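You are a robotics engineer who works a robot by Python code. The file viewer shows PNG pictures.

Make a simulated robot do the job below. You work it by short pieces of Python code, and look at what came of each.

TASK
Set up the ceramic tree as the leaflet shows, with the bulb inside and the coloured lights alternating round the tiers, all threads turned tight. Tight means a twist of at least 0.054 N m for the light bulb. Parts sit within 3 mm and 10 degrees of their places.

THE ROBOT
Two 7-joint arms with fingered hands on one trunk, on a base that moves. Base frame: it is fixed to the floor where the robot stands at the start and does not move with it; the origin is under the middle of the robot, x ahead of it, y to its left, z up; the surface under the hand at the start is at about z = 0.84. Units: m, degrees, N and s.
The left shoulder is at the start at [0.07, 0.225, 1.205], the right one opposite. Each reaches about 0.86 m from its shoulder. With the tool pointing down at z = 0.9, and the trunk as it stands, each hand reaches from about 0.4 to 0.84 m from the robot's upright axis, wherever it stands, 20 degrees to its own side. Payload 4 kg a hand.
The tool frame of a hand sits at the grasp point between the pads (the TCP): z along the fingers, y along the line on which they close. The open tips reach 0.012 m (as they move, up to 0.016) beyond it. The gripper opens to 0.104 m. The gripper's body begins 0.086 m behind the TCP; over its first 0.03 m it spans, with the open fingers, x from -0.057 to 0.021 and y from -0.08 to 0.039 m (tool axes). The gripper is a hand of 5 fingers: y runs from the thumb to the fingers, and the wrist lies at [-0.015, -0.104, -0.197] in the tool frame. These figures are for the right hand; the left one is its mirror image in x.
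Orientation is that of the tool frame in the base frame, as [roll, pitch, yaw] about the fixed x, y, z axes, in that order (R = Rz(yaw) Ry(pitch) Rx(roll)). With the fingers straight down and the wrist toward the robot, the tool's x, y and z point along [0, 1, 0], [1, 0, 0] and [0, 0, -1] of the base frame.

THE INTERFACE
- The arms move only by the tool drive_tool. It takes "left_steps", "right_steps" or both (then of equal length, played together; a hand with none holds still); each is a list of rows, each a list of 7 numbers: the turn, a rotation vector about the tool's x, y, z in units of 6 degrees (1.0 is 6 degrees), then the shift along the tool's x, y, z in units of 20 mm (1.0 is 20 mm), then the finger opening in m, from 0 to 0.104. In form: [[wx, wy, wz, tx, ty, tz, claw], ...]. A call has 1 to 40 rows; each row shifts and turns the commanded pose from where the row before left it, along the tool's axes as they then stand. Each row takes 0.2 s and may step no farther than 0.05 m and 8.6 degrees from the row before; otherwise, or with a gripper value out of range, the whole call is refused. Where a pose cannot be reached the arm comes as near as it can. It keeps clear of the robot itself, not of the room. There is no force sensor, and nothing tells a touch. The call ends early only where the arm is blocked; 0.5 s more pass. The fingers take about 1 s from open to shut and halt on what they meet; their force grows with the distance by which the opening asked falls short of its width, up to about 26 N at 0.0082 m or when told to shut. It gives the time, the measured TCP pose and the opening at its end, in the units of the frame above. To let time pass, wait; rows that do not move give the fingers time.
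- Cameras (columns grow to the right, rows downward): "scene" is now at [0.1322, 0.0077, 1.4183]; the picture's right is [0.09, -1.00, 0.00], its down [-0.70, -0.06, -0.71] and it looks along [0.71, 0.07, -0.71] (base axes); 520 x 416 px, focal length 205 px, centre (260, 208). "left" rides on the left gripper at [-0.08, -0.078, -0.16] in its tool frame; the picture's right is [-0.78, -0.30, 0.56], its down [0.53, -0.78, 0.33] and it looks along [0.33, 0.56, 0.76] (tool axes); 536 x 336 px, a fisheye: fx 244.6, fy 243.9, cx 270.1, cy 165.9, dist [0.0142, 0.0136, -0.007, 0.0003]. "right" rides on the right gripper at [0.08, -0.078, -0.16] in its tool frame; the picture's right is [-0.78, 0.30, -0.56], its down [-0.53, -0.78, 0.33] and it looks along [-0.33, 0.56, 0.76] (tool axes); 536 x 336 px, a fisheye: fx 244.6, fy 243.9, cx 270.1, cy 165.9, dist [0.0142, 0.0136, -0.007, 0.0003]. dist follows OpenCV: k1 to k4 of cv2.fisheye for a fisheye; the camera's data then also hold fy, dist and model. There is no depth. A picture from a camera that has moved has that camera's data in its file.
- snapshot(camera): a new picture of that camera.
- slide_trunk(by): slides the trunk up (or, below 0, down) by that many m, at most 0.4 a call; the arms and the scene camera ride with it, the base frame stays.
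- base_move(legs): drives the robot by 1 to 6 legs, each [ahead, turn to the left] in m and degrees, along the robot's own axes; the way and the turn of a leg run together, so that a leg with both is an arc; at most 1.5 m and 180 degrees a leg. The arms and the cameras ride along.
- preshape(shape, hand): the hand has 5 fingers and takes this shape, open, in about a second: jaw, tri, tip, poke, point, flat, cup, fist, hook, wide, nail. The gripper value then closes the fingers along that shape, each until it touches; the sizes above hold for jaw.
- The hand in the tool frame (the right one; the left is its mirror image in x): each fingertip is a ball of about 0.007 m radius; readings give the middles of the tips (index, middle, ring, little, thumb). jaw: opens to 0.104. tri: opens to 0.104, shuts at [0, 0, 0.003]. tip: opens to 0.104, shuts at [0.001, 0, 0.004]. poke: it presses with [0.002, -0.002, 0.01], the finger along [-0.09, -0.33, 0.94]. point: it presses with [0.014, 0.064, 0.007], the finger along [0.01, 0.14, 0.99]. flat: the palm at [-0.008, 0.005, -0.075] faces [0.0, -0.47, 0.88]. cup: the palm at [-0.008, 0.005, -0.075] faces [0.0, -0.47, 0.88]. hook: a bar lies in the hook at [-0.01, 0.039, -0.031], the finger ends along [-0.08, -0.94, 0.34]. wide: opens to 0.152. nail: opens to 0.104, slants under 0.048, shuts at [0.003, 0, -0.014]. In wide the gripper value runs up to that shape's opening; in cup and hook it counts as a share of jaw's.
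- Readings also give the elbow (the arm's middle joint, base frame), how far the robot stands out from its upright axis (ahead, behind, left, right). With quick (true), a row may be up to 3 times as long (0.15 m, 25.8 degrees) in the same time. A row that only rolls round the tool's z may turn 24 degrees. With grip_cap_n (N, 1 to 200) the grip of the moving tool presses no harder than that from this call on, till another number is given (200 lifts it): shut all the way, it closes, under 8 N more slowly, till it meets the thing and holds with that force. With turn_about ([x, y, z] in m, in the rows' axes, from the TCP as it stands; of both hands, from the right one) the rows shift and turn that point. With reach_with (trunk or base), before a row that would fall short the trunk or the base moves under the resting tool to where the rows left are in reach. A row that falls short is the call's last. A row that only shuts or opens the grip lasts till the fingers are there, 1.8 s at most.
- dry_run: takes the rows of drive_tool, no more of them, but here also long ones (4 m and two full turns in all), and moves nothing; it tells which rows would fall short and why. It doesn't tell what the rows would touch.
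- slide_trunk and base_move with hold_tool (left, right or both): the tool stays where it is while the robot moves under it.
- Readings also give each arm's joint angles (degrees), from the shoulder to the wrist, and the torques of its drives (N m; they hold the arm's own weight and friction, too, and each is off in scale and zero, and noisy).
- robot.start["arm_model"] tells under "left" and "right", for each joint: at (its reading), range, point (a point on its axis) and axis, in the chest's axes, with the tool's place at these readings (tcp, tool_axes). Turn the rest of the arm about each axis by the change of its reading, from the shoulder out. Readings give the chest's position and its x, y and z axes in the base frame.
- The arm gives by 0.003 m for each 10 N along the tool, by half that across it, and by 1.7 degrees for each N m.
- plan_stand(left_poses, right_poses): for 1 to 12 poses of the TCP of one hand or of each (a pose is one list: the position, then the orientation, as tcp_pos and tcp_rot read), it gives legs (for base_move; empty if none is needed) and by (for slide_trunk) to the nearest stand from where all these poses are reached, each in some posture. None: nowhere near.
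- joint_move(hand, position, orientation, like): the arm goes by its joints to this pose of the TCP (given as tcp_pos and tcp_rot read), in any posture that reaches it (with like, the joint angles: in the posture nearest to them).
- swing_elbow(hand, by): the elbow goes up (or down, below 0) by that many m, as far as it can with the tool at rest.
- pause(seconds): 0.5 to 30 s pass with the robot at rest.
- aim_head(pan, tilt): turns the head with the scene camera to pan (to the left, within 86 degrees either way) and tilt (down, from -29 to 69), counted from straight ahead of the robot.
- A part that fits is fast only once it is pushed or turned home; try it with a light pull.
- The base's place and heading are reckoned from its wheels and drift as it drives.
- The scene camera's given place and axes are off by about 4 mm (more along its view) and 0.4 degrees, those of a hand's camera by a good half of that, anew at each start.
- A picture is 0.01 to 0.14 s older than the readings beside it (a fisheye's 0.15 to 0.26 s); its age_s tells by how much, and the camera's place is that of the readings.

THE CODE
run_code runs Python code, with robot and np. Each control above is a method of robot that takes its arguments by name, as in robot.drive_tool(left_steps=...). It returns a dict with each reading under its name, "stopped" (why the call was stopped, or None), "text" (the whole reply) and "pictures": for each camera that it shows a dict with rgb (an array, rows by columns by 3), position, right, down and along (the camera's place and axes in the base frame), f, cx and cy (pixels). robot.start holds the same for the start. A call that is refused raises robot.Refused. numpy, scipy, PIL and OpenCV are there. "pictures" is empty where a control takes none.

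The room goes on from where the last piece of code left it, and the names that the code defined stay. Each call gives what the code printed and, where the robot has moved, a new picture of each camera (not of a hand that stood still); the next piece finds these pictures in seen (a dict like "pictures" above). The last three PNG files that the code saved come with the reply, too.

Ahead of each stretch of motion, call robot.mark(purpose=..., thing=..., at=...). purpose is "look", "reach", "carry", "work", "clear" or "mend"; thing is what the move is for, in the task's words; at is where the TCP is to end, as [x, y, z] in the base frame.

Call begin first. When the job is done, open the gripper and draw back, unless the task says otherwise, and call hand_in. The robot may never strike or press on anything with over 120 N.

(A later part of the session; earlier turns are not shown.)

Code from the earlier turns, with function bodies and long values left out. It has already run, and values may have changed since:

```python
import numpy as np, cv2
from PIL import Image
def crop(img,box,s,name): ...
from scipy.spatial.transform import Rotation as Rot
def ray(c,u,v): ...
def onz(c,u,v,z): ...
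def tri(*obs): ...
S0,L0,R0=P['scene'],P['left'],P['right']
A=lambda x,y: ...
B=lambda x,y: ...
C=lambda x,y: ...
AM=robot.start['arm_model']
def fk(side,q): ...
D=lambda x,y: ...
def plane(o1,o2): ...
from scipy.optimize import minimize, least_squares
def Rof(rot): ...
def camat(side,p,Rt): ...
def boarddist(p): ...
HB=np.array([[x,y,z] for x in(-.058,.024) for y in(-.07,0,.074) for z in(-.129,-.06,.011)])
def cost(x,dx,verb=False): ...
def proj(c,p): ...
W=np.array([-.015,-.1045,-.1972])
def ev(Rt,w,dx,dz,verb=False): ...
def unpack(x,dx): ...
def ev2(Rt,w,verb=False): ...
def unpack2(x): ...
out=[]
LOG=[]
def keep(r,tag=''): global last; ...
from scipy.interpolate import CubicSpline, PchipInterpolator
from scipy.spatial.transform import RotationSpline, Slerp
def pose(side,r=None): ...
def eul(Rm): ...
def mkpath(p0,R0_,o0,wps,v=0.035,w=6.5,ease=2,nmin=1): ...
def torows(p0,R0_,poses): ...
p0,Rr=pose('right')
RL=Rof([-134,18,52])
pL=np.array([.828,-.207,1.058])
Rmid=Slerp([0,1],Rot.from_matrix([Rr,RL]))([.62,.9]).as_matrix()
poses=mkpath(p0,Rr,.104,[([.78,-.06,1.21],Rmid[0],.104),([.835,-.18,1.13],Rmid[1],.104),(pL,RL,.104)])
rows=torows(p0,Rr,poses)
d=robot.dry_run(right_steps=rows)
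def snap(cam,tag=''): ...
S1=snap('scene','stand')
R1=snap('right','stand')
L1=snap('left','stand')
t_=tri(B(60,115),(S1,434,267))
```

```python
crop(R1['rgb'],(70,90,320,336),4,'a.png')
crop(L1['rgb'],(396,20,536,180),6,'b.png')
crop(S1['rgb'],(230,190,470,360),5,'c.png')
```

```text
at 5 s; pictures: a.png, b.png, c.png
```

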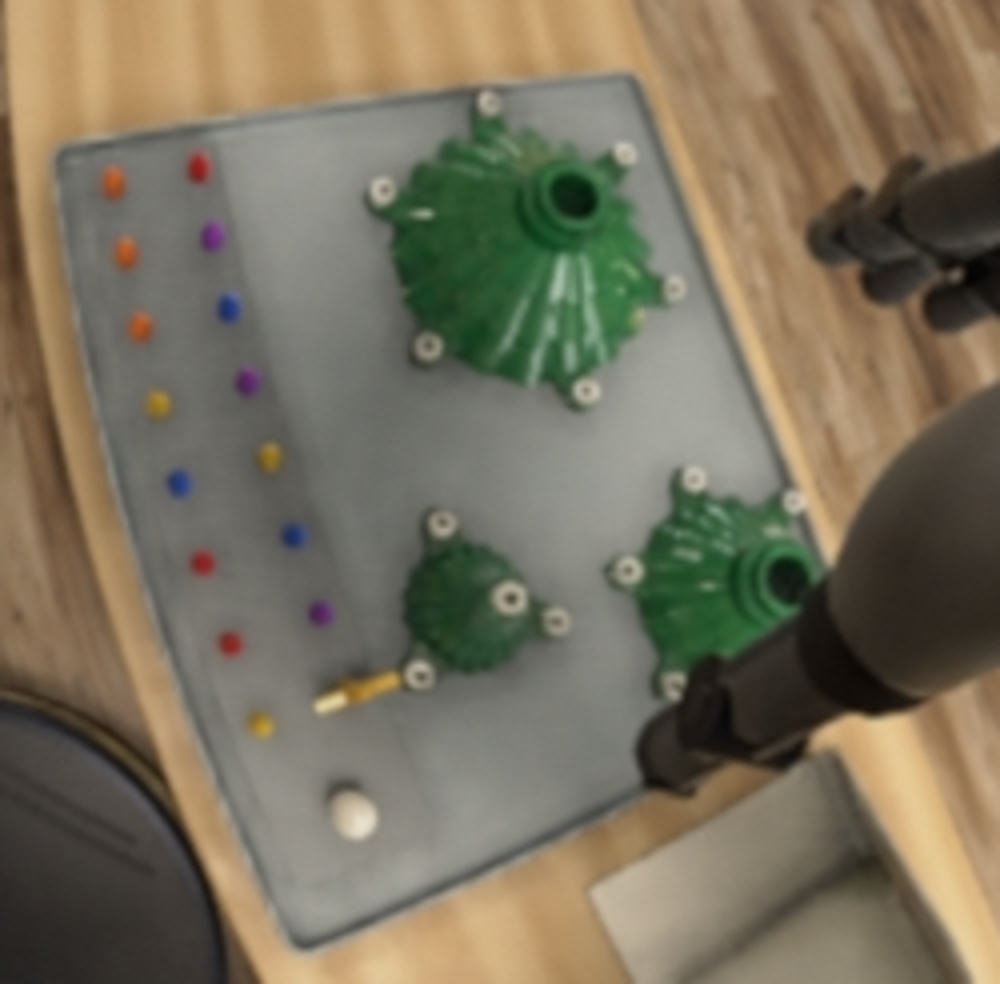

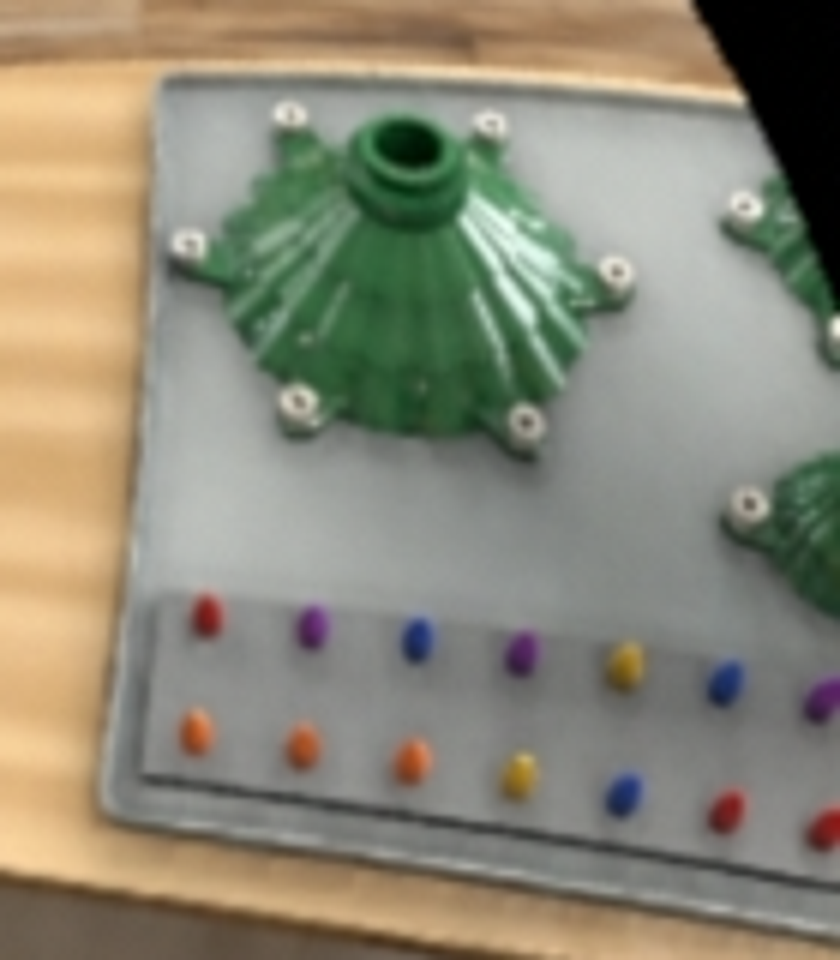

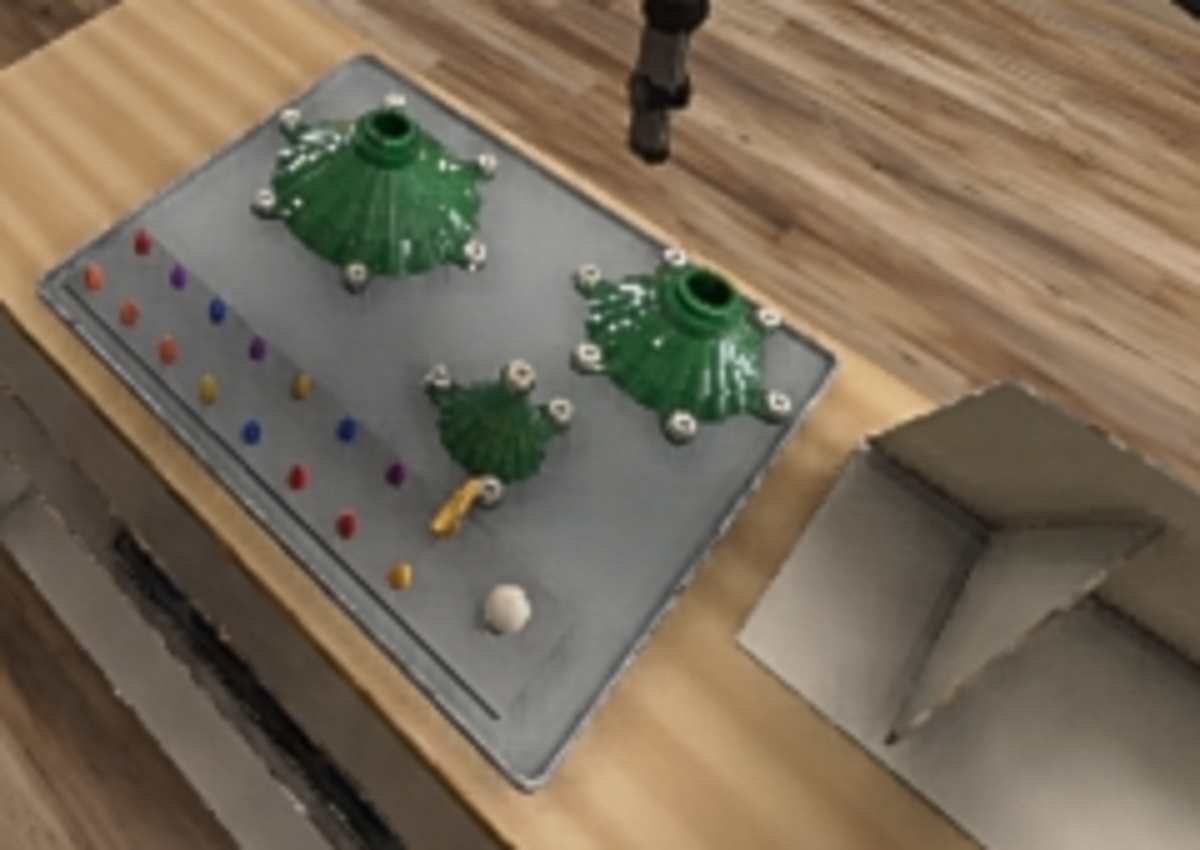

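```python
def mk(c,x0,y0,s): return lambda x,y:(x0+(x+.5)/s-.5,y0+(y+.5)/s-.5)
VIEWS={'S0':dict(c=S0,cam='scene',stand=0),'L0':dict(c=L0,cam='left',stand=0),'R0':dict(c=R0,cam='right',stand=0),
       'S1':dict(c=S1,cam='scene',stand=1),'L1':dict(c=L1,cam='left',stand=1),'R1':dict(c=R1,cam='right',stand=1)}
OBS=[]
def add(view,x0,y0,s,d,sig=.4):
    f=mk(None,x0,y0,s)
    for k,v in d.items(): OBS.append((view,k,np.array(f(*v)),sig))
add('S0',80,150,6,dict(F0=(155,628),F1=(233,633),F2=(311,636),F3=(392,640),F4=(471,644),F5=(550,647),F6=(631,651),F7=(711,654),K0=(209,551),K1=(283,555),K2=(357,557),K3=(433,561),K4=(508,563),K5=(583,567),K6=(659,570),bulb=(825,601),
  apex=(716,385),t0=(659,459),t1=(763,521),t2=(794,410),mneck=(856,214),m0=(906,354),m1=(976,290),m5=(795,351),m4=(762,285),b0=(516,422),b1=(637,327),b2=(607,243),b5=(358,417),b4=(346,319),bneck=(456,243)))
add('S0',240,140,5,dict(sFL=(67,462),sFR=(662,485),sBL=(80,288),sTL=(60,115),rib1=(184,454),rib2=(539,467)),.8)
add('L0',220,50,4,dict(bulb=(823,543),apex=(527,411),t0=(483,519),t1=(652,503),t2=(563,371),mneck=(452,141),m0=(604,233),m1=(590,124),m5=(493,314),m4=(386,277),m2=(483,100),m3=(388,174),b0=(308,581),b1=(320,407),b2=(204,353),b5=(166,671),
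  F7=(745,672),F6=(664,725),F5=(580,774),F4=(499,819),F3=(420,860),F0=(207,957),K6=(609,630),K5=(530,679),K4=(453,722),K3=(379,766),K2=(307,803)))
add('L0',220,50,4,dict(sFL=(856,274),sBL=(642,66),rib1=(955,172)),.8)
add('R0',0,0,3,dict(bulb=(83,379),apex=(111,146),t0=(83,185),t1=(104,276),t2=(190,191),mneck=(329,58),m0=(302,187),m1=(395,161),m5=(232,142),m4=(259,76),m2=(410,98),b1=(156,72),K6=(20,283)),.5)
add('R0',0,0,3,dict(sFL=(320,360),sFR=(836,662),sBL=(472,194),rib1=(432,415),rib2=(751,600)),.8)
add('R1',70,90,4,dict(F0=(113,182),F1=(126,253),F2=(140,327),F3=(158,404),F4=(179,483),F5=(202,563),F6=(230,644),F7=(260,724),K0=(198,168),K1=(212,237),K2=(228,308),K3=(247,382),K4=(270,458),K5=(293,536),K6=(320,614),bulb=(353,813),
  apex=(510,597),t0=(442,523),t1=(420,674),t2=(556,621),m5=(627,571),m4=(694,479),m3=(794,500),b0=(428,346),b1=(587,391),b2=(673,288),b3=(624,153),b4=(489,102),b5=(383,191),bneck=(573,199),mneck=(789,580)))
add('R1',70,90,4,dict(sFL=(590,891)),.8)
add('L1',396,20,6,dict(F0=(197,731),F1=(303,746),F2=(412,762),F3=(519,776),F4=(624,794),F5=(727,811),K0=(207,615),K1=(313,628),K2=(417,640),K3=(522,653),K4=(625,666),K5=(726,682),t0=(749,504),m4=(745,206),b0=(526,422),b1=(616,271),b2=(491,124),b3=(290,115),b4=(188,243),b5=(298,401),bneck=(409,146)))
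add('S1',230,190,5,dict(F0=(94,276),F1=(129,313),F2=(168,350),F3=(208,389),F4=(251,432),F5=(297,476),F6=(346,524),F7=(400,575),K0=(142,242),K1=(178,275),K2=(217,310),K3=(257,348),K4=(301,386),K5=(346,429),K6=(395,473),bulb=(507,608),
  apex=(520,373),t0=(438,376),t1=(490,489),t2=(560,409),mneck=(711,288),m0=(681,423),m1=(778,402),m2=(769,316),m3=(675,256),m4=(589,274),m5=(589,354),b0=(356,272),b1=(476,251),b2=(487,162),b3=(395,100),b4=(290,117),b5=(264,199),bneck=(390,124)))
add('S1',230,190,5,dict(sFL=(738,639),sBL=(868,441),sTL=(1010,382),rib1=(890,743)),.8)
CAL={k:np.zeros(6) for k in('scene','left','right')}; STAND={0:np.zeros(3),1:np.zeros(3)}; REF=1
def corr(c,cam,cal=None,st=None,e=None):
    cal=CAL[cam] if cal is None else cal
    Rc=np.stack([c['right'],c['down'],c['along']],1); U,_,Vt=np.linalg.svd(Rc); Rc=U@Vt
    x=cal if e is None else cal+e
    p=np.array(c['position'])+Rc@x[:3]; Rc=Rc@Rot.from_rotvec(x[3:]).as_matrix()
    if st is not None:
        Rz=Rot.from_rotvec([0,0,st[2]]).as_matrix(); p=Rz@p+[st[0],st[1],0]; Rc=Rz@Rc
    o=dict(c); o.update(position=p,right=Rc[:,0],down=Rc[:,1],along=Rc[:,2]); return o
PT={}
def ba(extra=None,verb=True,esig=(.0005,.0015)):
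    names=sorted({k for _,k,_,_ in OBS if sum(1 for o in OBS if o[1]==k)>1}); vn=list(VIEWS); sn=[s for s in STAND if s!=REF]; cams=list(CAL)
    for n in names:
        if n not in PT: PT[n]=tri(*[(corr(VIEWS[v]['c'],VIEWS[v]['cam'],None,STAND[VIEWS[v]['stand']]),*uv) for v,k,uv,_ in OBS if k==n])[0]
    ix={n:i for i,n in enumerate(names)}
    by={v:[o for o in OBS if o[0]==v and o[1] in ix] for v in vn}
    by={v:(np.array([ix[o[1]] for o in l]),np.array([o[2] for o in l]),np.array([o[3] for o in l])) for v,l in by.items() if l}
    n1=3*len(names);n2=n1+18;n3=n2+3*len(sn)
    x0=np.r_[np.ravel([PT[n] for n in names]),np.ravel([CAL[c] for c in cams]),np.ravel([STAND[s] for s in sn]),np.zeros(6*len(vn))]
    pri=np.r_[[.003,.003,.005],[.006]*3,[.002]*3,[.004]*3,[.002]*3,[.004]*3]
    def res(x,det=False):
        X=x[:n1].reshape(-1,3); cal=dict(zip(cams,x[n1:n2].reshape(3,6))); st=dict(zip(sn,x[n2:n3].reshape(-1,3))); st[REF]=np.zeros(3); E=x[n3:].reshape(-1,6)
        out=[];dd={}
        for j,v in enumerate(vn):
            if v not in by: continue
            V=VIEWS[v]; c=corr(V['c'],V['cam'],cal[V['cam']],st[V['stand']],E[j]); i,uv,sg=by[v]
            e=proj(c,X[i])-uv; dd[v]=e; out.append((e/sg[:,None]).ravel())
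        if det: return dd
        out+= [x[n1:n2]/pri,x[n2:n3]/.02,(E/np.r_[[esig[0]]*3,[esig[1]]*3]).ravel()]
        if extra: out.append(extra(dict(zip(names,X))))
        return np.concatenate(out)
    s=least_squares(res,x0,x_scale=.001,loss='soft_l1',f_scale=2.)
    x=s.x
    for n in names: PT[n]=x[3*ix[n]:3*ix[n]+3].copy()
    for j,c in enumerate(cams): CAL[c]=x[n1+6*j:n1+6*j+6].copy()
    for j,t in enumerate(sn): STAND[t]=x[n2+3*j:n2+3*j+3].copy()
    for j,v in enumerate(vn): VIEWS[v]['e']=x[n3+6*j:n3+6*j+6].copy()
    cov=np.linalg.inv(s.jac.T@s.jac); sd=np.sqrt(np.diag(cov))
    if verb:
        print({v:round(float(np.sqrt((e**2).mean())),2) for v,e in res(x,True).items()})
        for j,c in enumerate(cams): print(c,CAL[c][:3]*1e3,np.degrees(CAL[c][3:]),'sd',sd[n1+6*j:n1+6*j+3]*1e3,np.degrees(sd[n1+6*j+3:n1+6*j+6]))
        print({t:(STAND[t][:2],np.degrees(STAND[t][2])) for t in sn})
    return {n:sd[3*ix[n]:3*ix[n]+3] for n in names}
def ex1(X):
    o=[]
    for g in (['F%d'%i for i in range(8)]+['K%d'%i for i in range(7)],['b%d'%i for i in range(6)]+['m%d'%i for i in range(6)]+['t0','t1','t2']):
        z=np.array([X[k][2] for k in g]); o+=list((z-z.mean())/.001)
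    return np.array(o)
sd=ba(ex1)
for n in PT: print(n,PT[n],sd[n]*1e3)
```

```text
{'S0': 0.19, 'L0': 0.18, 'R0': 0.24, 'S1': 0.16, 'L1': 0.1, 'R1': 0.13}
scene [ 2.8351 -2.5254  3.4402] [0.3299 0.1039 0.3009] sd [1.9906 2.2111 2.659 ] [0.1777 0.1555 0.1508]
left [-0.6255  0.3634  2.8132] [-0.2486 -0.1746 -0.0331] sd [1.7111 1.65   1.9832] [0.1676 0.1452 0.1462]
right [ 0.2476  1.9    -2.4594] [-0.0206 -0.0597  0.0492] sd [1.7414 1.7717 1.8452] [0.1618 0.1776 0.1504]
{0: (array([-0.002 ,  0.0051]), np.float64(-0.9135533354100289))}
F0 [0.4516 0.5108 0.8733] [2.5309 2.3149 4.4837]
F1 [0.4523 0.4695 0.8726] [2.5276 2.1624 4.4982]
F2 [0.4527 0.4278 0.8728] [2.5075 2.0575 4.4931]
F3 [0.4535 0.3863 0.8727] [2.4747 1.9841 4.4811]
F4 [0.4541 0.3448 0.8725] [2.467  1.9804 4.4841]
F5 [0.4547 0.3036 0.8727] [2.4657 2.033  4.4834]
F6 [0.4554 0.2618 0.8727] [2.4784 2.1482 4.4894]
F7 [0.4567 0.2206 0.8728] [2.4919 2.3055 4.4813]
K0 [0.5006 0.5118 0.8727] [2.8231 2.3551 4.5097]
K1 [0.5009 0.4699 0.8726] [2.8001 2.2044 4.5043]
K2 [0.5019 0.4287 0.8726] [2.7619 2.0881 4.4889]
K3 [0.5024 0.3871 0.8726] [2.7494 2.0226 4.4903]
K4 [0.5039 0.3457 0.8727] [2.7508 2.0146 4.4918]
K5 [0.5038 0.3044 0.8729] [2.7502 2.0634 4.4938]
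K6 [0.5046 0.2631 0.873 ] [2.7558 2.1711 4.465 ]
apex [0.5852 0.2419 0.9348] [3.1982 2.2529 4.0628]
b0 [0.6064 0.3843 0.8709] [3.4451 2.1256 4.5789]
b1 [0.6915 0.3373 0.871 ] [4.1215 2.2256 4.6022]
b2 [0.7736 0.3869 0.871 ] [4.8399 2.3649 4.6166]
b3 [0.7719 0.4843 0.8712] [4.8591 2.6302 4.6184]
b4 [0.6878 0.5317 0.8708] [4.1527 2.6665 4.6153]
b5 [0.605  0.4811 0.8707] [3.4613 2.3496 4.5752]
bneck [0.6888 0.4333 0.9367] [4.1602 2.3282 4.4489]
bulb [0.4824 0.1659 0.8872] [2.6034 2.556  4.3159]
m0 [0.679  0.1593 0.871 ] [4.0723 2.7823 4.5645]
m1 [0.743  0.1243 0.871 ] [4.6419 3.0456 4.5787]
m2 [0.805  0.161  0.8711] [5.1995 2.9527 4.6004]
m3 [0.8032 0.2338 0.8709] [5.1796 2.6234 4.6203]
m4 [0.7397 0.2683 0.8707] [4.5338 2.4064 4.6061]
m5 [0.6775 0.2308 0.8707] [4.011  2.4501 4.577 ]
mneck [0.7392 0.1961 0.93  ] [4.5056 2.6178 4.3165]
rib1 [ 0.6029 -0.0157  0.8489] [3.9685 3.915  5.6237]
rib2 [ 0.6164 -0.2702  0.8385] [ 8.4984  8.1566 13.6228]
sBL [0.7754 0.0699 0.8497] [5.9318 3.5721 6.1114]
sFL [0.5896 0.0663 0.851 ] [3.6177 3.3379 5.2887]
sFR [ 0.6071 -0.3539  0.8375] [ 8.1863  9.9327 13.0538]
sTL [0.6251 0.0673 1.109 ] [8.3189 3.2598 6.7201]
t0 [0.5833 0.2892 0.8711] [3.2707 2.1644 4.5563]
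t1 [0.544  0.2174 0.8707] [2.9954 2.3653 4.5271]
t2 [0.626  0.2188 0.8714] [3.5943 2.4344 4.5557]
at 5 s; pictures: none, as the robot has not moved
```

```python
def V(v):
    W_=VIEWS[v]; return corr(W_['c'],W_['cam'],None,STAND[W_['stand']],W_.get('e'))
f3=mk(None,0,0,3); fb=mk(None,240,140,5)
o,n=plane((V('R0'),*f3(455,0)),(V('R0'),*f3(975,365)))
for px in [(60,113),(545,122)]:
    a,d=ray(V('S0'),*fb(*px)); print(a+d*((o-a)@n)/(d@n))
print('base',[onz(V('S0'),*fb(x,y),.85) for x,y in [(697,335),(945,405),(760,288),(880,447)]])
bf=np.array([0.785,-0.14,0.845]); bt=np.array([0.635,-0.143,1.11]); ey=np.array([-0.025,1,0]);ey/=np.linalg.norm(ey); eu=(bt-bf); Hb=np.linalg.norm(eu); eu/=Hb; bn=np.cross(ey,eu)
G=np.array([bf+ey*a+eu*b for a in np.linspace(-.18,.18,5) for b in np.linspace(0.02,Hb-.02,3)])
res=[]
for f,x in out[:7]:
    r=minimize(lambda x:ev2(*unpack2(x)),x,method='Nelder-Mead',options=dict(maxfev=900)); res.append((r.fun,r.x))
res.sort(key=lambda a:a[0])
for f,x in res: print(round(f,3),end=' '); ev2(*unpack2(x),True)
ev2(RL,pL+RL@W,True)
```

```text
[0.6373 0.0685 1.1029]
[ 0.6296 -0.1963  1.1131]
base [array([ 0.7507, -0.42  ,  0.85  ]), array([ 0.6867, -0.5775,  0.85  ]), array([ 0.8119, -0.4914,  0.85  ]), array([ 0.6419, -0.5108,  0.85  ])]
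-0.729 res 0.48 0.68 vis -36.0 0.93 clear [0.071 0.068 0.23 ] bend 106.0 tcp [ 0.7849 -0.2371  1.0493] [-124.   19.   67.] cam [ 0.9169 -0.1556  1.1677] w [ 0.9022 -0.2312  1.2396]
-0.725 res 0.48 0.7 vis -41.0 0.87 clear [0.064 0.062 0.221] bend 105.0 tcp [ 0.7809 -0.238   1.0396] [-122.   16.   71.] cam [ 0.9084 -0.1569  1.1632] w [ 0.899  -0.2383  1.2295]
-0.718 res 0.43 0.6 vis -4.0 0.93 clear [0.11  0.097 0.277] bend 105.0 tcp [ 0.8145 -0.226   1.0889] [-131.   16.   58.] cam [ 0.9383 -0.1598  1.2244] w [ 0.9053 -0.2325  1.2932]
-0.706 res 0.42 0.58 vis 3.0 1.0 clear [0.12  0.106 0.288] bend 105.0 tcp [ 0.8209 -0.2257  1.1026] [-133.   15.   56.] cam [ 0.9422 -0.1611  1.2411] w [ 0.9054 -0.2323  1.3095]
-0.692 res 0.4 0.59 vis 1.0 1.0 clear [0.125 0.105 0.288] bend 105.0 tcp [ 0.8248 -0.2109  1.1022] [-133.   18.   59.] cam [ 0.9444 -0.1344  1.2361] w [ 0.9124 -0.2046  1.3079]
-0.542 res 0.51 0.62 vis -28.0 0.67 clear [0.063 0.061 0.285] bend 108.0 tcp [ 0.8475 -0.0418  1.0416] [-123.   23.    5.] cam [ 0.9877 -0.1214  1.1516] w [ 0.9181 -0.1448  1.2272]
-0.457 res 0.44 0.61 vis -26.0 0.73 clear [0.05  0.056 0.277] bend 110.0 tcp [ 0.8306 -0.0074  1.0286] [-126.   25.   13.] cam [ 0.9845 -0.0568  1.138 ] w [ 0.9214 -0.0867  1.217 ]
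res 0.46 0.62 vis -42.0 0.67 clear [0.106 0.081 0.276] bend 102.0 tcp [ 0.828 -0.207  1.058] [-134.   18.   52.] cam [ 0.9547 -0.1438  1.1923] w [ 0.9142 -0.2092  1.2644]
at 5 s; pictures: none, as the robot has not moved
```

```python
CMD={'right':pose('right')+(.104,),'left':pose('left')+(.104,)}
def go(wps,side='right',dry=False,v=.035,w=6.5,ease=2,nmin=1,hold=0,quiet=False,**kw):
    p0,Rr,o0=CMD[side]
    wps=[(np.array(a[0],float),a[1],a[2]) for a in wps]
    poses=mkpath(p0,Rr,o0,wps,v,w,ease,nmin); poses+= [poses[-1]]*hold
    rows=torows(p0,Rr,poses)
    if dry:
        d=robot.dry_run(**{side+'_steps':rows[:40]}); print(len(rows),'rows:',d['text'].split('\n'+side+' fingertips')[0]); return poses
    for i in range(0,len(rows),40):
        r=keep(robot.drive_tool(**{side+'_steps':rows[i:i+40]},**kw))
        if r['stopped']: break
    CMD[side]=poses[-1]
    p,Rm=pose(side); e=np.degrees(Rot.from_matrix(Rm@poses[-1][1].T).as_rotvec())
    if r['stopped'] or not quiet: print('t',r['time'],'stopped',r['stopped'],'pos',p,'err mm',((p-poses[-1][0])*1e3).round(1),'deg',e.round(1),'open',r[side+'_opening'],'q',r[side+'_joint angles'])
    if r['stopped']: print(r['text'])
    return r
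RL=Rof([-131,16,58]); pL=np.array([.812,-.224,1.085])
Rmid=Slerp([0,1],Rot.from_matrix([CMD['right'][1],RL]))([.7]).as_matrix()
wps=[([.76,-.08,1.22],Rmid[0],.104),(pL,RL,.104)]
poses=go(wps,dry=True); print(min(boarddist(HB@b.T+a).min() for a,b,o in poses))
keep(robot.aim_head(pan=-50,tilt=50))
robot.mark(purpose='look',thing='leaflet',at=list(pL))
r=go(wps); print(r['right_elbow'])
c=snap('right','leaflet'); crop(c['rgb'],(0,0,360,336),3,'a.png')
```

```text
20 rows: every row is in reach
0.10629628278427392
t 10.8 stopped None pos [ 0.8129 -0.2257  1.0851] err mm [ 0.9 -1.7  0.1] deg [ 0.3 -0.2  0.1] open 0.1038 q [99.6, 75.5, -111.4, 35.7, -84.5, 103.8, -143.4]
[0.5928, -0.2337, 1.3102]
at 11 s; pictures: scene, right, a.png
```

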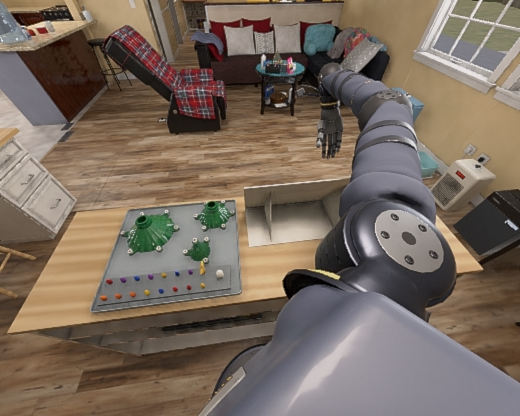

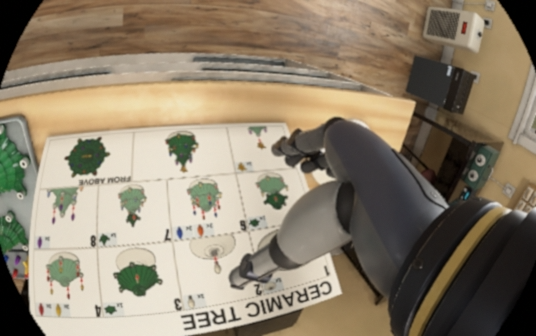

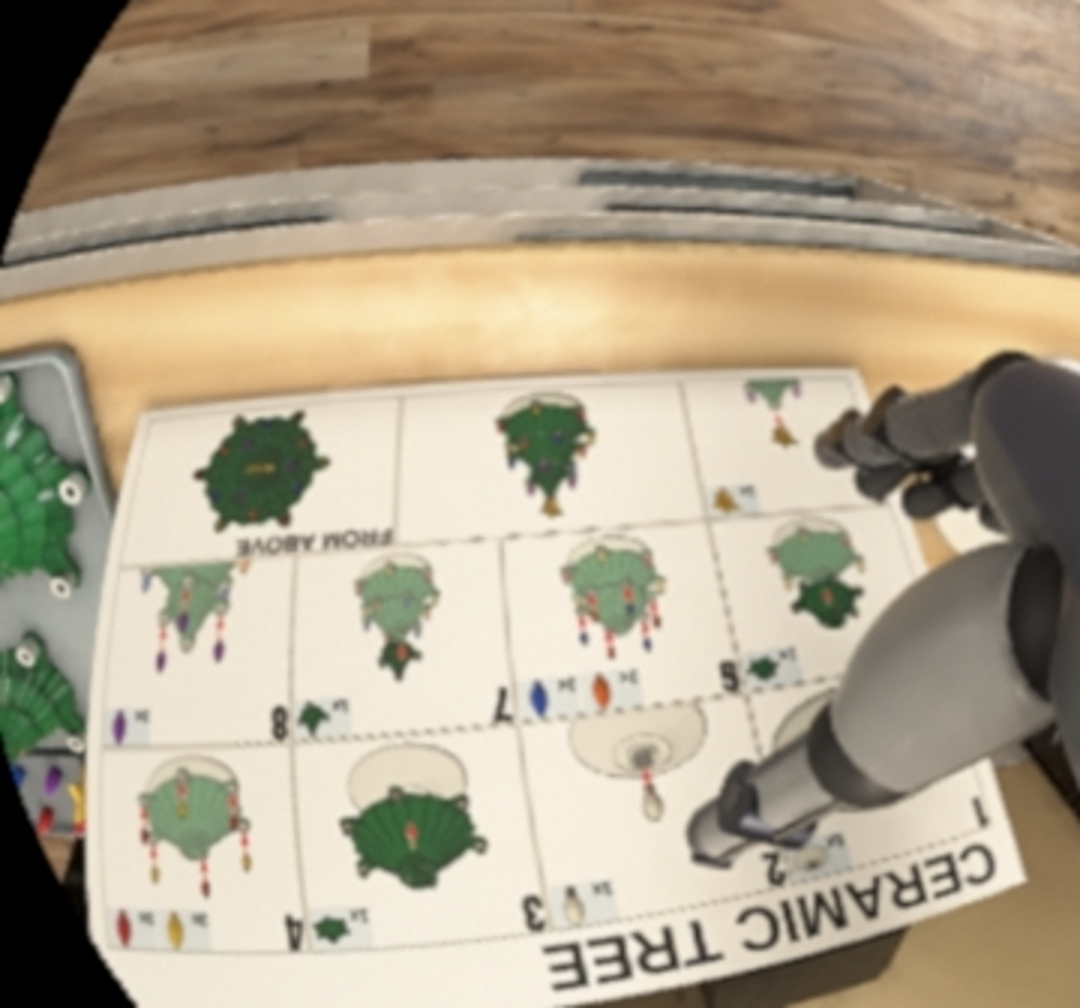

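```python
def avg(cam,n=6,tag=''):
    c=snap(cam,tag); ims=[c['rgb'].astype(np.float32)]
    for i in range(n-1): ims.append(robot.snapshot(camera=cam)['pictures'][cam]['rgb'].astype(np.float32))
    c=dict(c); c['rgbf']=np.mean(ims,0); c['rgb']=np.clip(c['rgbf']+.5,0,255).astype(np.uint8); LOG[-1]['c']=c
    return c
RLF=avg('right',10,'leaflet')
def rect(c,o,ex,ey_,wmm,hmm,s,img=None):
    u,v_=np.meshgrid(np.arange(int(wmm*s))/s/1e3,np.arange(int(hmm*s))/s/1e3)
    uv=proj(c,o+u.reshape(-1,1)*ex+v_.reshape(-1,1)*ey_).reshape(u.shape+(2,)).astype(np.float32)
    im=c.get('rgbf',c['rgb']) if img is None else img
    return np.clip(cv2.remap(im,uv[...,0],uv[...,1],cv2.INTER_CUBIC),0,255).astype(np.uint8)
cl=corr(RLF,'right')
im=rect(cl,bf+eu*(Hb+.02)-ey*.24,ey,-eu,480,340,3)
Image.fromarray(im).save('a.png')
sh=cv2.addWeighted(RLF['rgbf'],2.2,cv2.GaussianBlur(RLF['rgbf'],(0,0),1.2),-1.2,0)
Image.fromarray(rect(cl,bf+eu*(Hb-.2)-ey*.1,ey,-eu,320,115,5,sh)).save('b.png')
Image.fromarray(rect(cl,bf+eu*(Hb-.02)-ey*.12,ey,-eu,340,200,4.5,sh)).save('c.png')
print(robot.snapshot(camera='scene')['time'])
```

```text
Traceback (most recent call last):
  File "code15", line 19, in <module>
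    print(robot.snapshot(camera='scene')['time'])
          ~~~~~~~~~~~~~~~~~~~~~~~~~~~~~~^^^^^^^^
KeyError: 'time'
at 11 s; pictures: a.png, b.png, c.png
```

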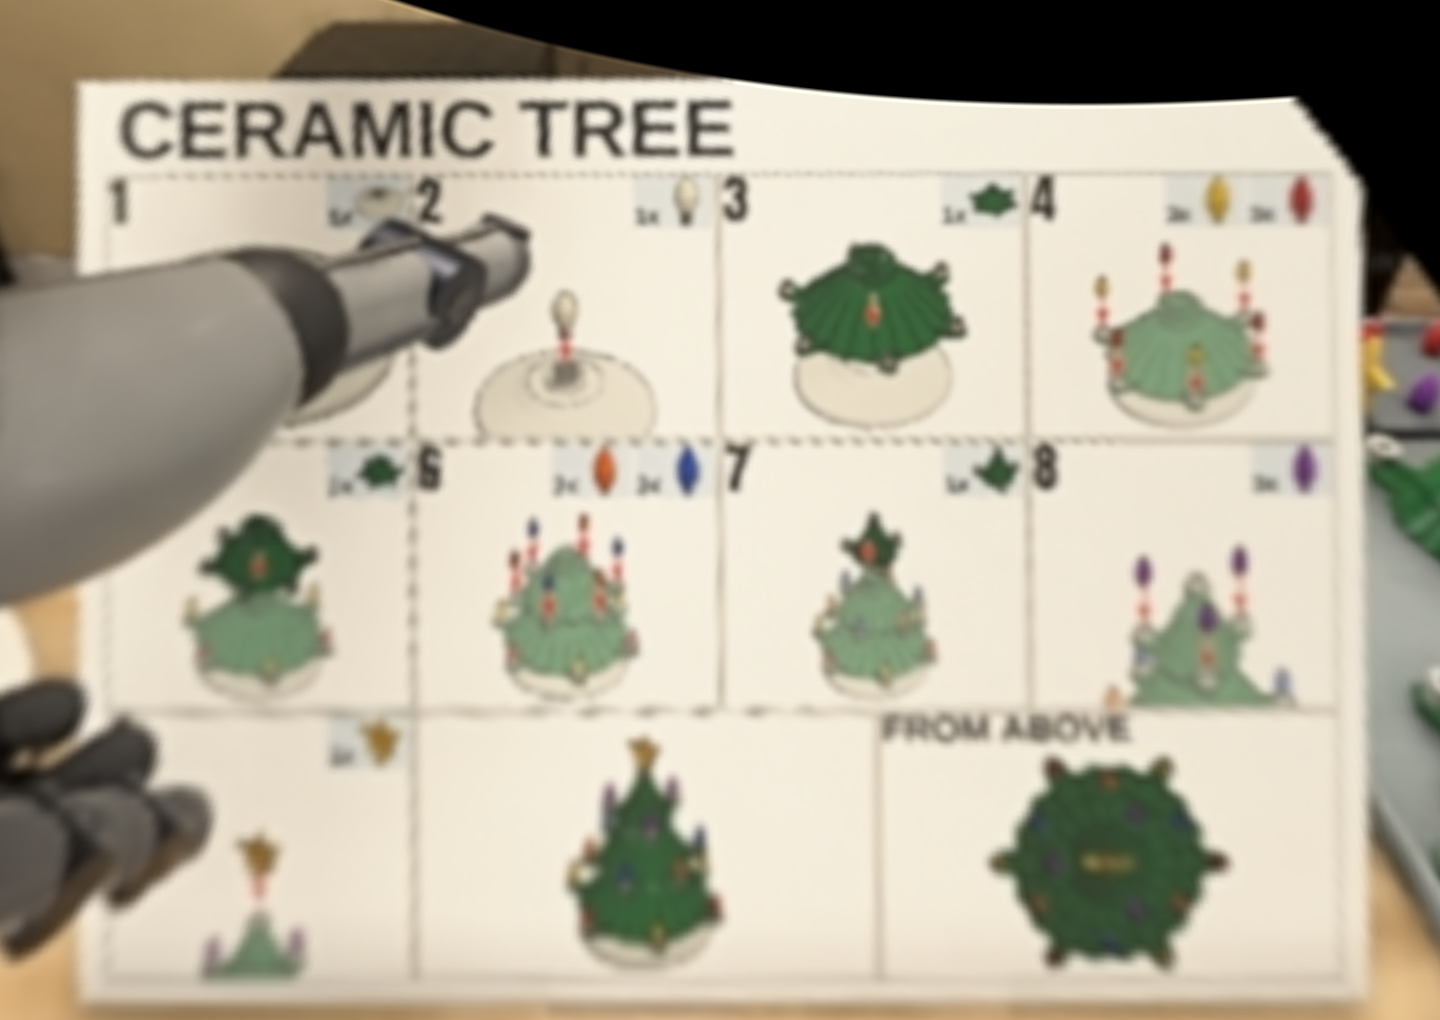

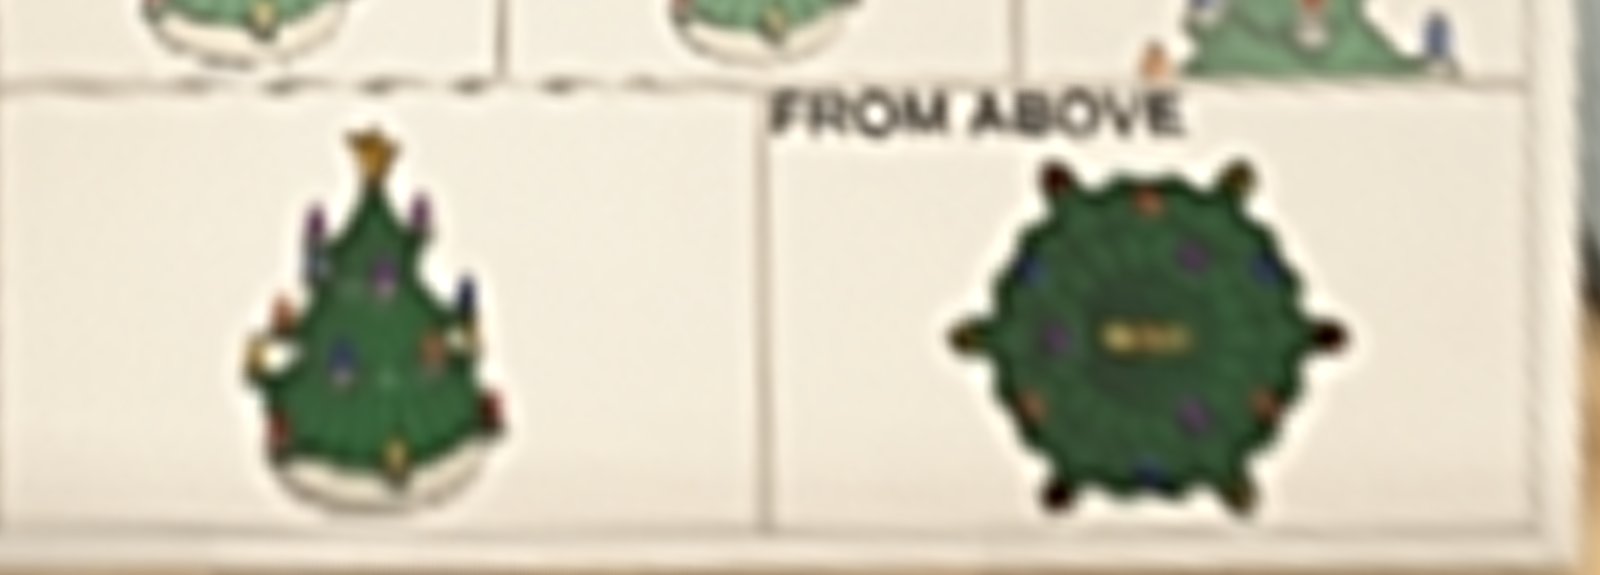

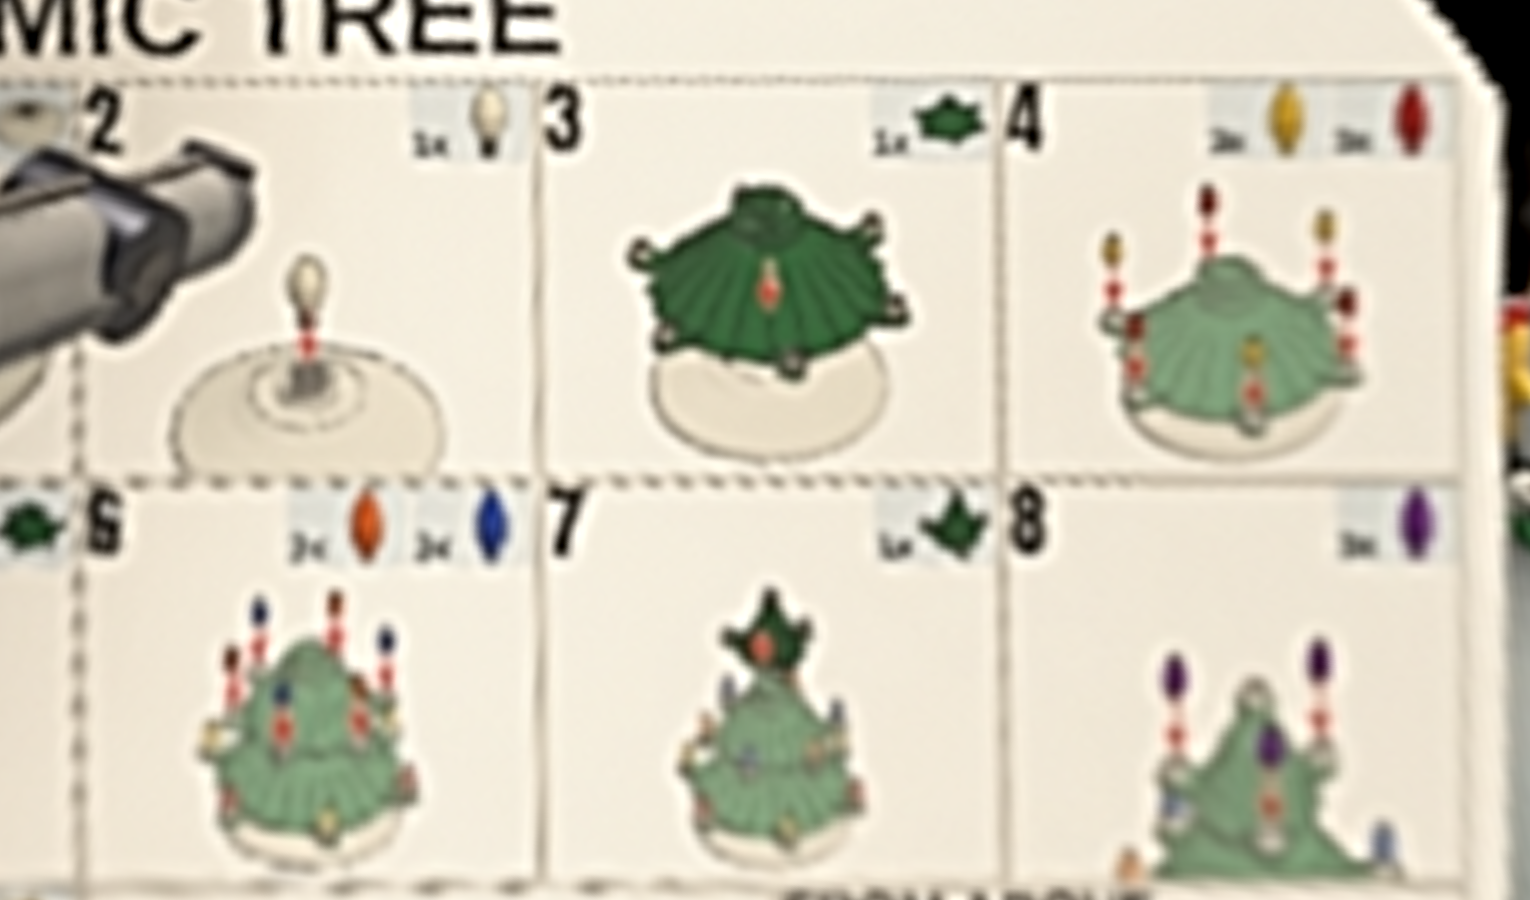

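```python
def RD(psi,tilt=0): return Rof([180,0,90+psi])@Rot.from_euler('x',-tilt,degrees=True).as_matrix()
PAIRS=[(CMD['right'][0],CMD['right'][1])+pose('right')]
_go=go
def go(wps,side='right',dry=False,**kw):
    r=_go(wps,side,dry,**kw)
    if not dry and side=='right' and not r['stopped']: PAIRS.append((CMD['right'][0],CMD['right'][1])+pose('right'))
    return r
pb=PT['bulb'].copy()
Rm=Slerp([0,1],Rot.from_matrix([CMD['right'][1],RD(20)]))([.35,.8]).as_matrix()
wps=[([.75,-.12,1.19],Rm[0],.09),([.56,.11,1.16],Rm[1],.07),(pb+[0,0,.085],RD(20),.05)]
poses=go(wps,dry=True); print([round(float(boarddist(HB@b.T+a).min()),3) for a,b,o in poses])
print([round(float(boarddist(b@W+a)),3) for a,b,o in poses])
```

```text
22 rows: right hand would fall short: row 17, 18, 19, 20, 21 (row 17: joint 4 at its end (1 is at the shoulder); short by 0.033 m and 3.0 degrees; another posture of the arm reaches the last pose; with reach_with the robot looks for a place from which the rows are in reach)
[0.107, 0.108, 0.112, 0.118, 0.123, 0.116, 0.102, 0.089, 0.077, 0.067, 0.059, 0.057, 0.047, 0.032, 0.02, 0.023, 0.047, 0.056, 0.068, 0.08, 0.084, 0.086]
[0.318, 0.321, 0.326, 0.333, 0.336, 0.329, 0.318, 0.309, 0.301, 0.296, 0.292, 0.29, 0.29, 0.292, 0.295, 0.287, 0.276, 0.265, 0.256, 0.251, 0.25, 0.25]
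at 11 s; pictures: scene
```

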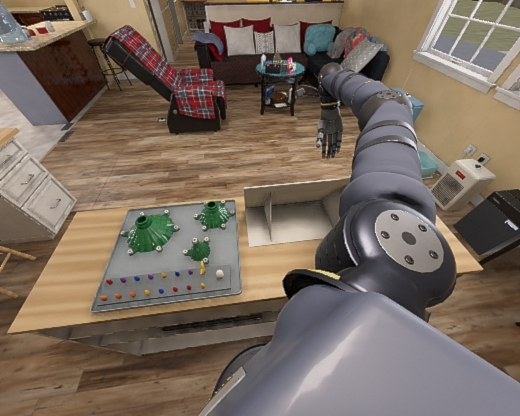

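```python
def chest(r=None):
    r=r or last; return np.array(r['chest position']),np.array(r['chest axes']).T
def fkj(side,q):
    m=AM[side]; Rm=np.eye(3); t=np.zeros(3); pts=[];ax=[]
    for i in range(7):
        a=np.array(m['axis'][i]);a=a/np.linalg.norm(a); p=np.array(m['point'][i])
        pts.append(Rm@p+t); ax.append(Rm@a)
        Ri=cv2.Rodrigues(a*np.radians(q[i]-m['at'][i]))[0]
        t=Rm@(p-Ri@p)+t; Rm=Rm@Ri
    p=Rm@np.array(m['tcp'])+t; pts=np.array(pts);ax=np.array(ax)
    return p,Rm@np.array(m['tool_axes']).T,pts,np.vstack([np.cross(ax,p-pts).T,ax.T])
def track(q,poses,ch,side='right',k=0.,wt=np.ones(7)):
    cp,cR=ch; q=np.array(q,float); rg=np.array(AM[side]['range'],float); out=[]
    for a,b,*_ in poses:
        a_=cR.T@(a-cp); b_=cR.T@b
        for it in range(12):
            p,Rm,pts,J=fkj(side,q); e=np.r_[a_-p,cv2.Rodrigues(b_@Rm.T)[0].ravel()]
            if it>1 and np.abs(e).max()<2e-4: break
            w=wt.copy()
            for _ in range(3):
                Jw=J*w; dq=np.degrees(w*(Jw.T@np.linalg.solve(Jw@Jw.T+1e-5*np.eye(6),e)))
                if k and it==0:
                    N=np.eye(7)-np.linalg.pinv(J)@J; u=(q-rg.mean(1))/(np.diff(rg)[:,0]/2); dq+=N@(-k*u**3)
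                bad=((q+dq<rg[:,0]+1)&(dq<0))|((q+dq>rg[:,1]-1)&(dq>0))
                if not (bad&(w>1e-3)).any(): break
                w[bad]=1e-4
            q=np.clip(q+dq*min(1,15/np.abs(dq).max()),rg[:,0],rg[:,1])
        out.append(dict(q=q.copy(),pts=pts@cR.T+cp,err=np.linalg.norm(e[:3]),rerr=np.degrees(np.linalg.norm(e[3:])),p=a,R=b))
    return out
r1=[e for e in LOG if e['tag']=='stand'][0]['r']
pa,Ra=pose('right',r1); Rm_=Slerp([0,1],Rot.from_matrix([Ra,RL]))([.7]).as_matrix()
ps=mkpath(pa,Ra,.1,[([.76,-.08,1.22],Rm_[0],.104),(pL,RL,.104)])
for k in (0,2,5,10,20):
    o=track(r1['right_joint angles'],ps,chest(r1),k=k); print(k,o[-1]['q'].round(1),o[-1]['pts'][3],o[-1]['err'])
print(last['right_joint angles'],last['right_elbow'],last['chest position'])
```

```text
0 [ 107.3   74.  -126.9   35.1  -76.7  101.4 -144.1] [ 0.5941 -0.224   1.3234] 1.6312587893494291e-06
2 [ 104.8   74.5 -121.8   35.1  -79.4  102.3 -144. ] [ 0.5937 -0.2252  1.3198] 1.5529445736027213e-06
5 [ 102.6   74.8 -117.5   35.1  -81.5  103.  -143.8] [ 0.5935 -0.2261  1.3169] 1.5849155608306278e-06
10 [  99.1   75.2 -110.9   35.1  -84.7  104.  -143.7] [ 0.5931 -0.2271  1.3124] 1.7334181081801773e-06
20 [  93.1   75.6  -99.9   35.1  -89.8  105.7 -143.6] [ 0.5926 -0.2282  1.3052] 2.0124704826526555e-06
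[99.6, 75.5, -111.4, 35.7, -84.5, 103.8, -143.4] [0.5928, -0.2337, 1.3102] [0.0952, 0.0392, 1.3029]
at 11 s; pictures: none, as the robot has not moved
```

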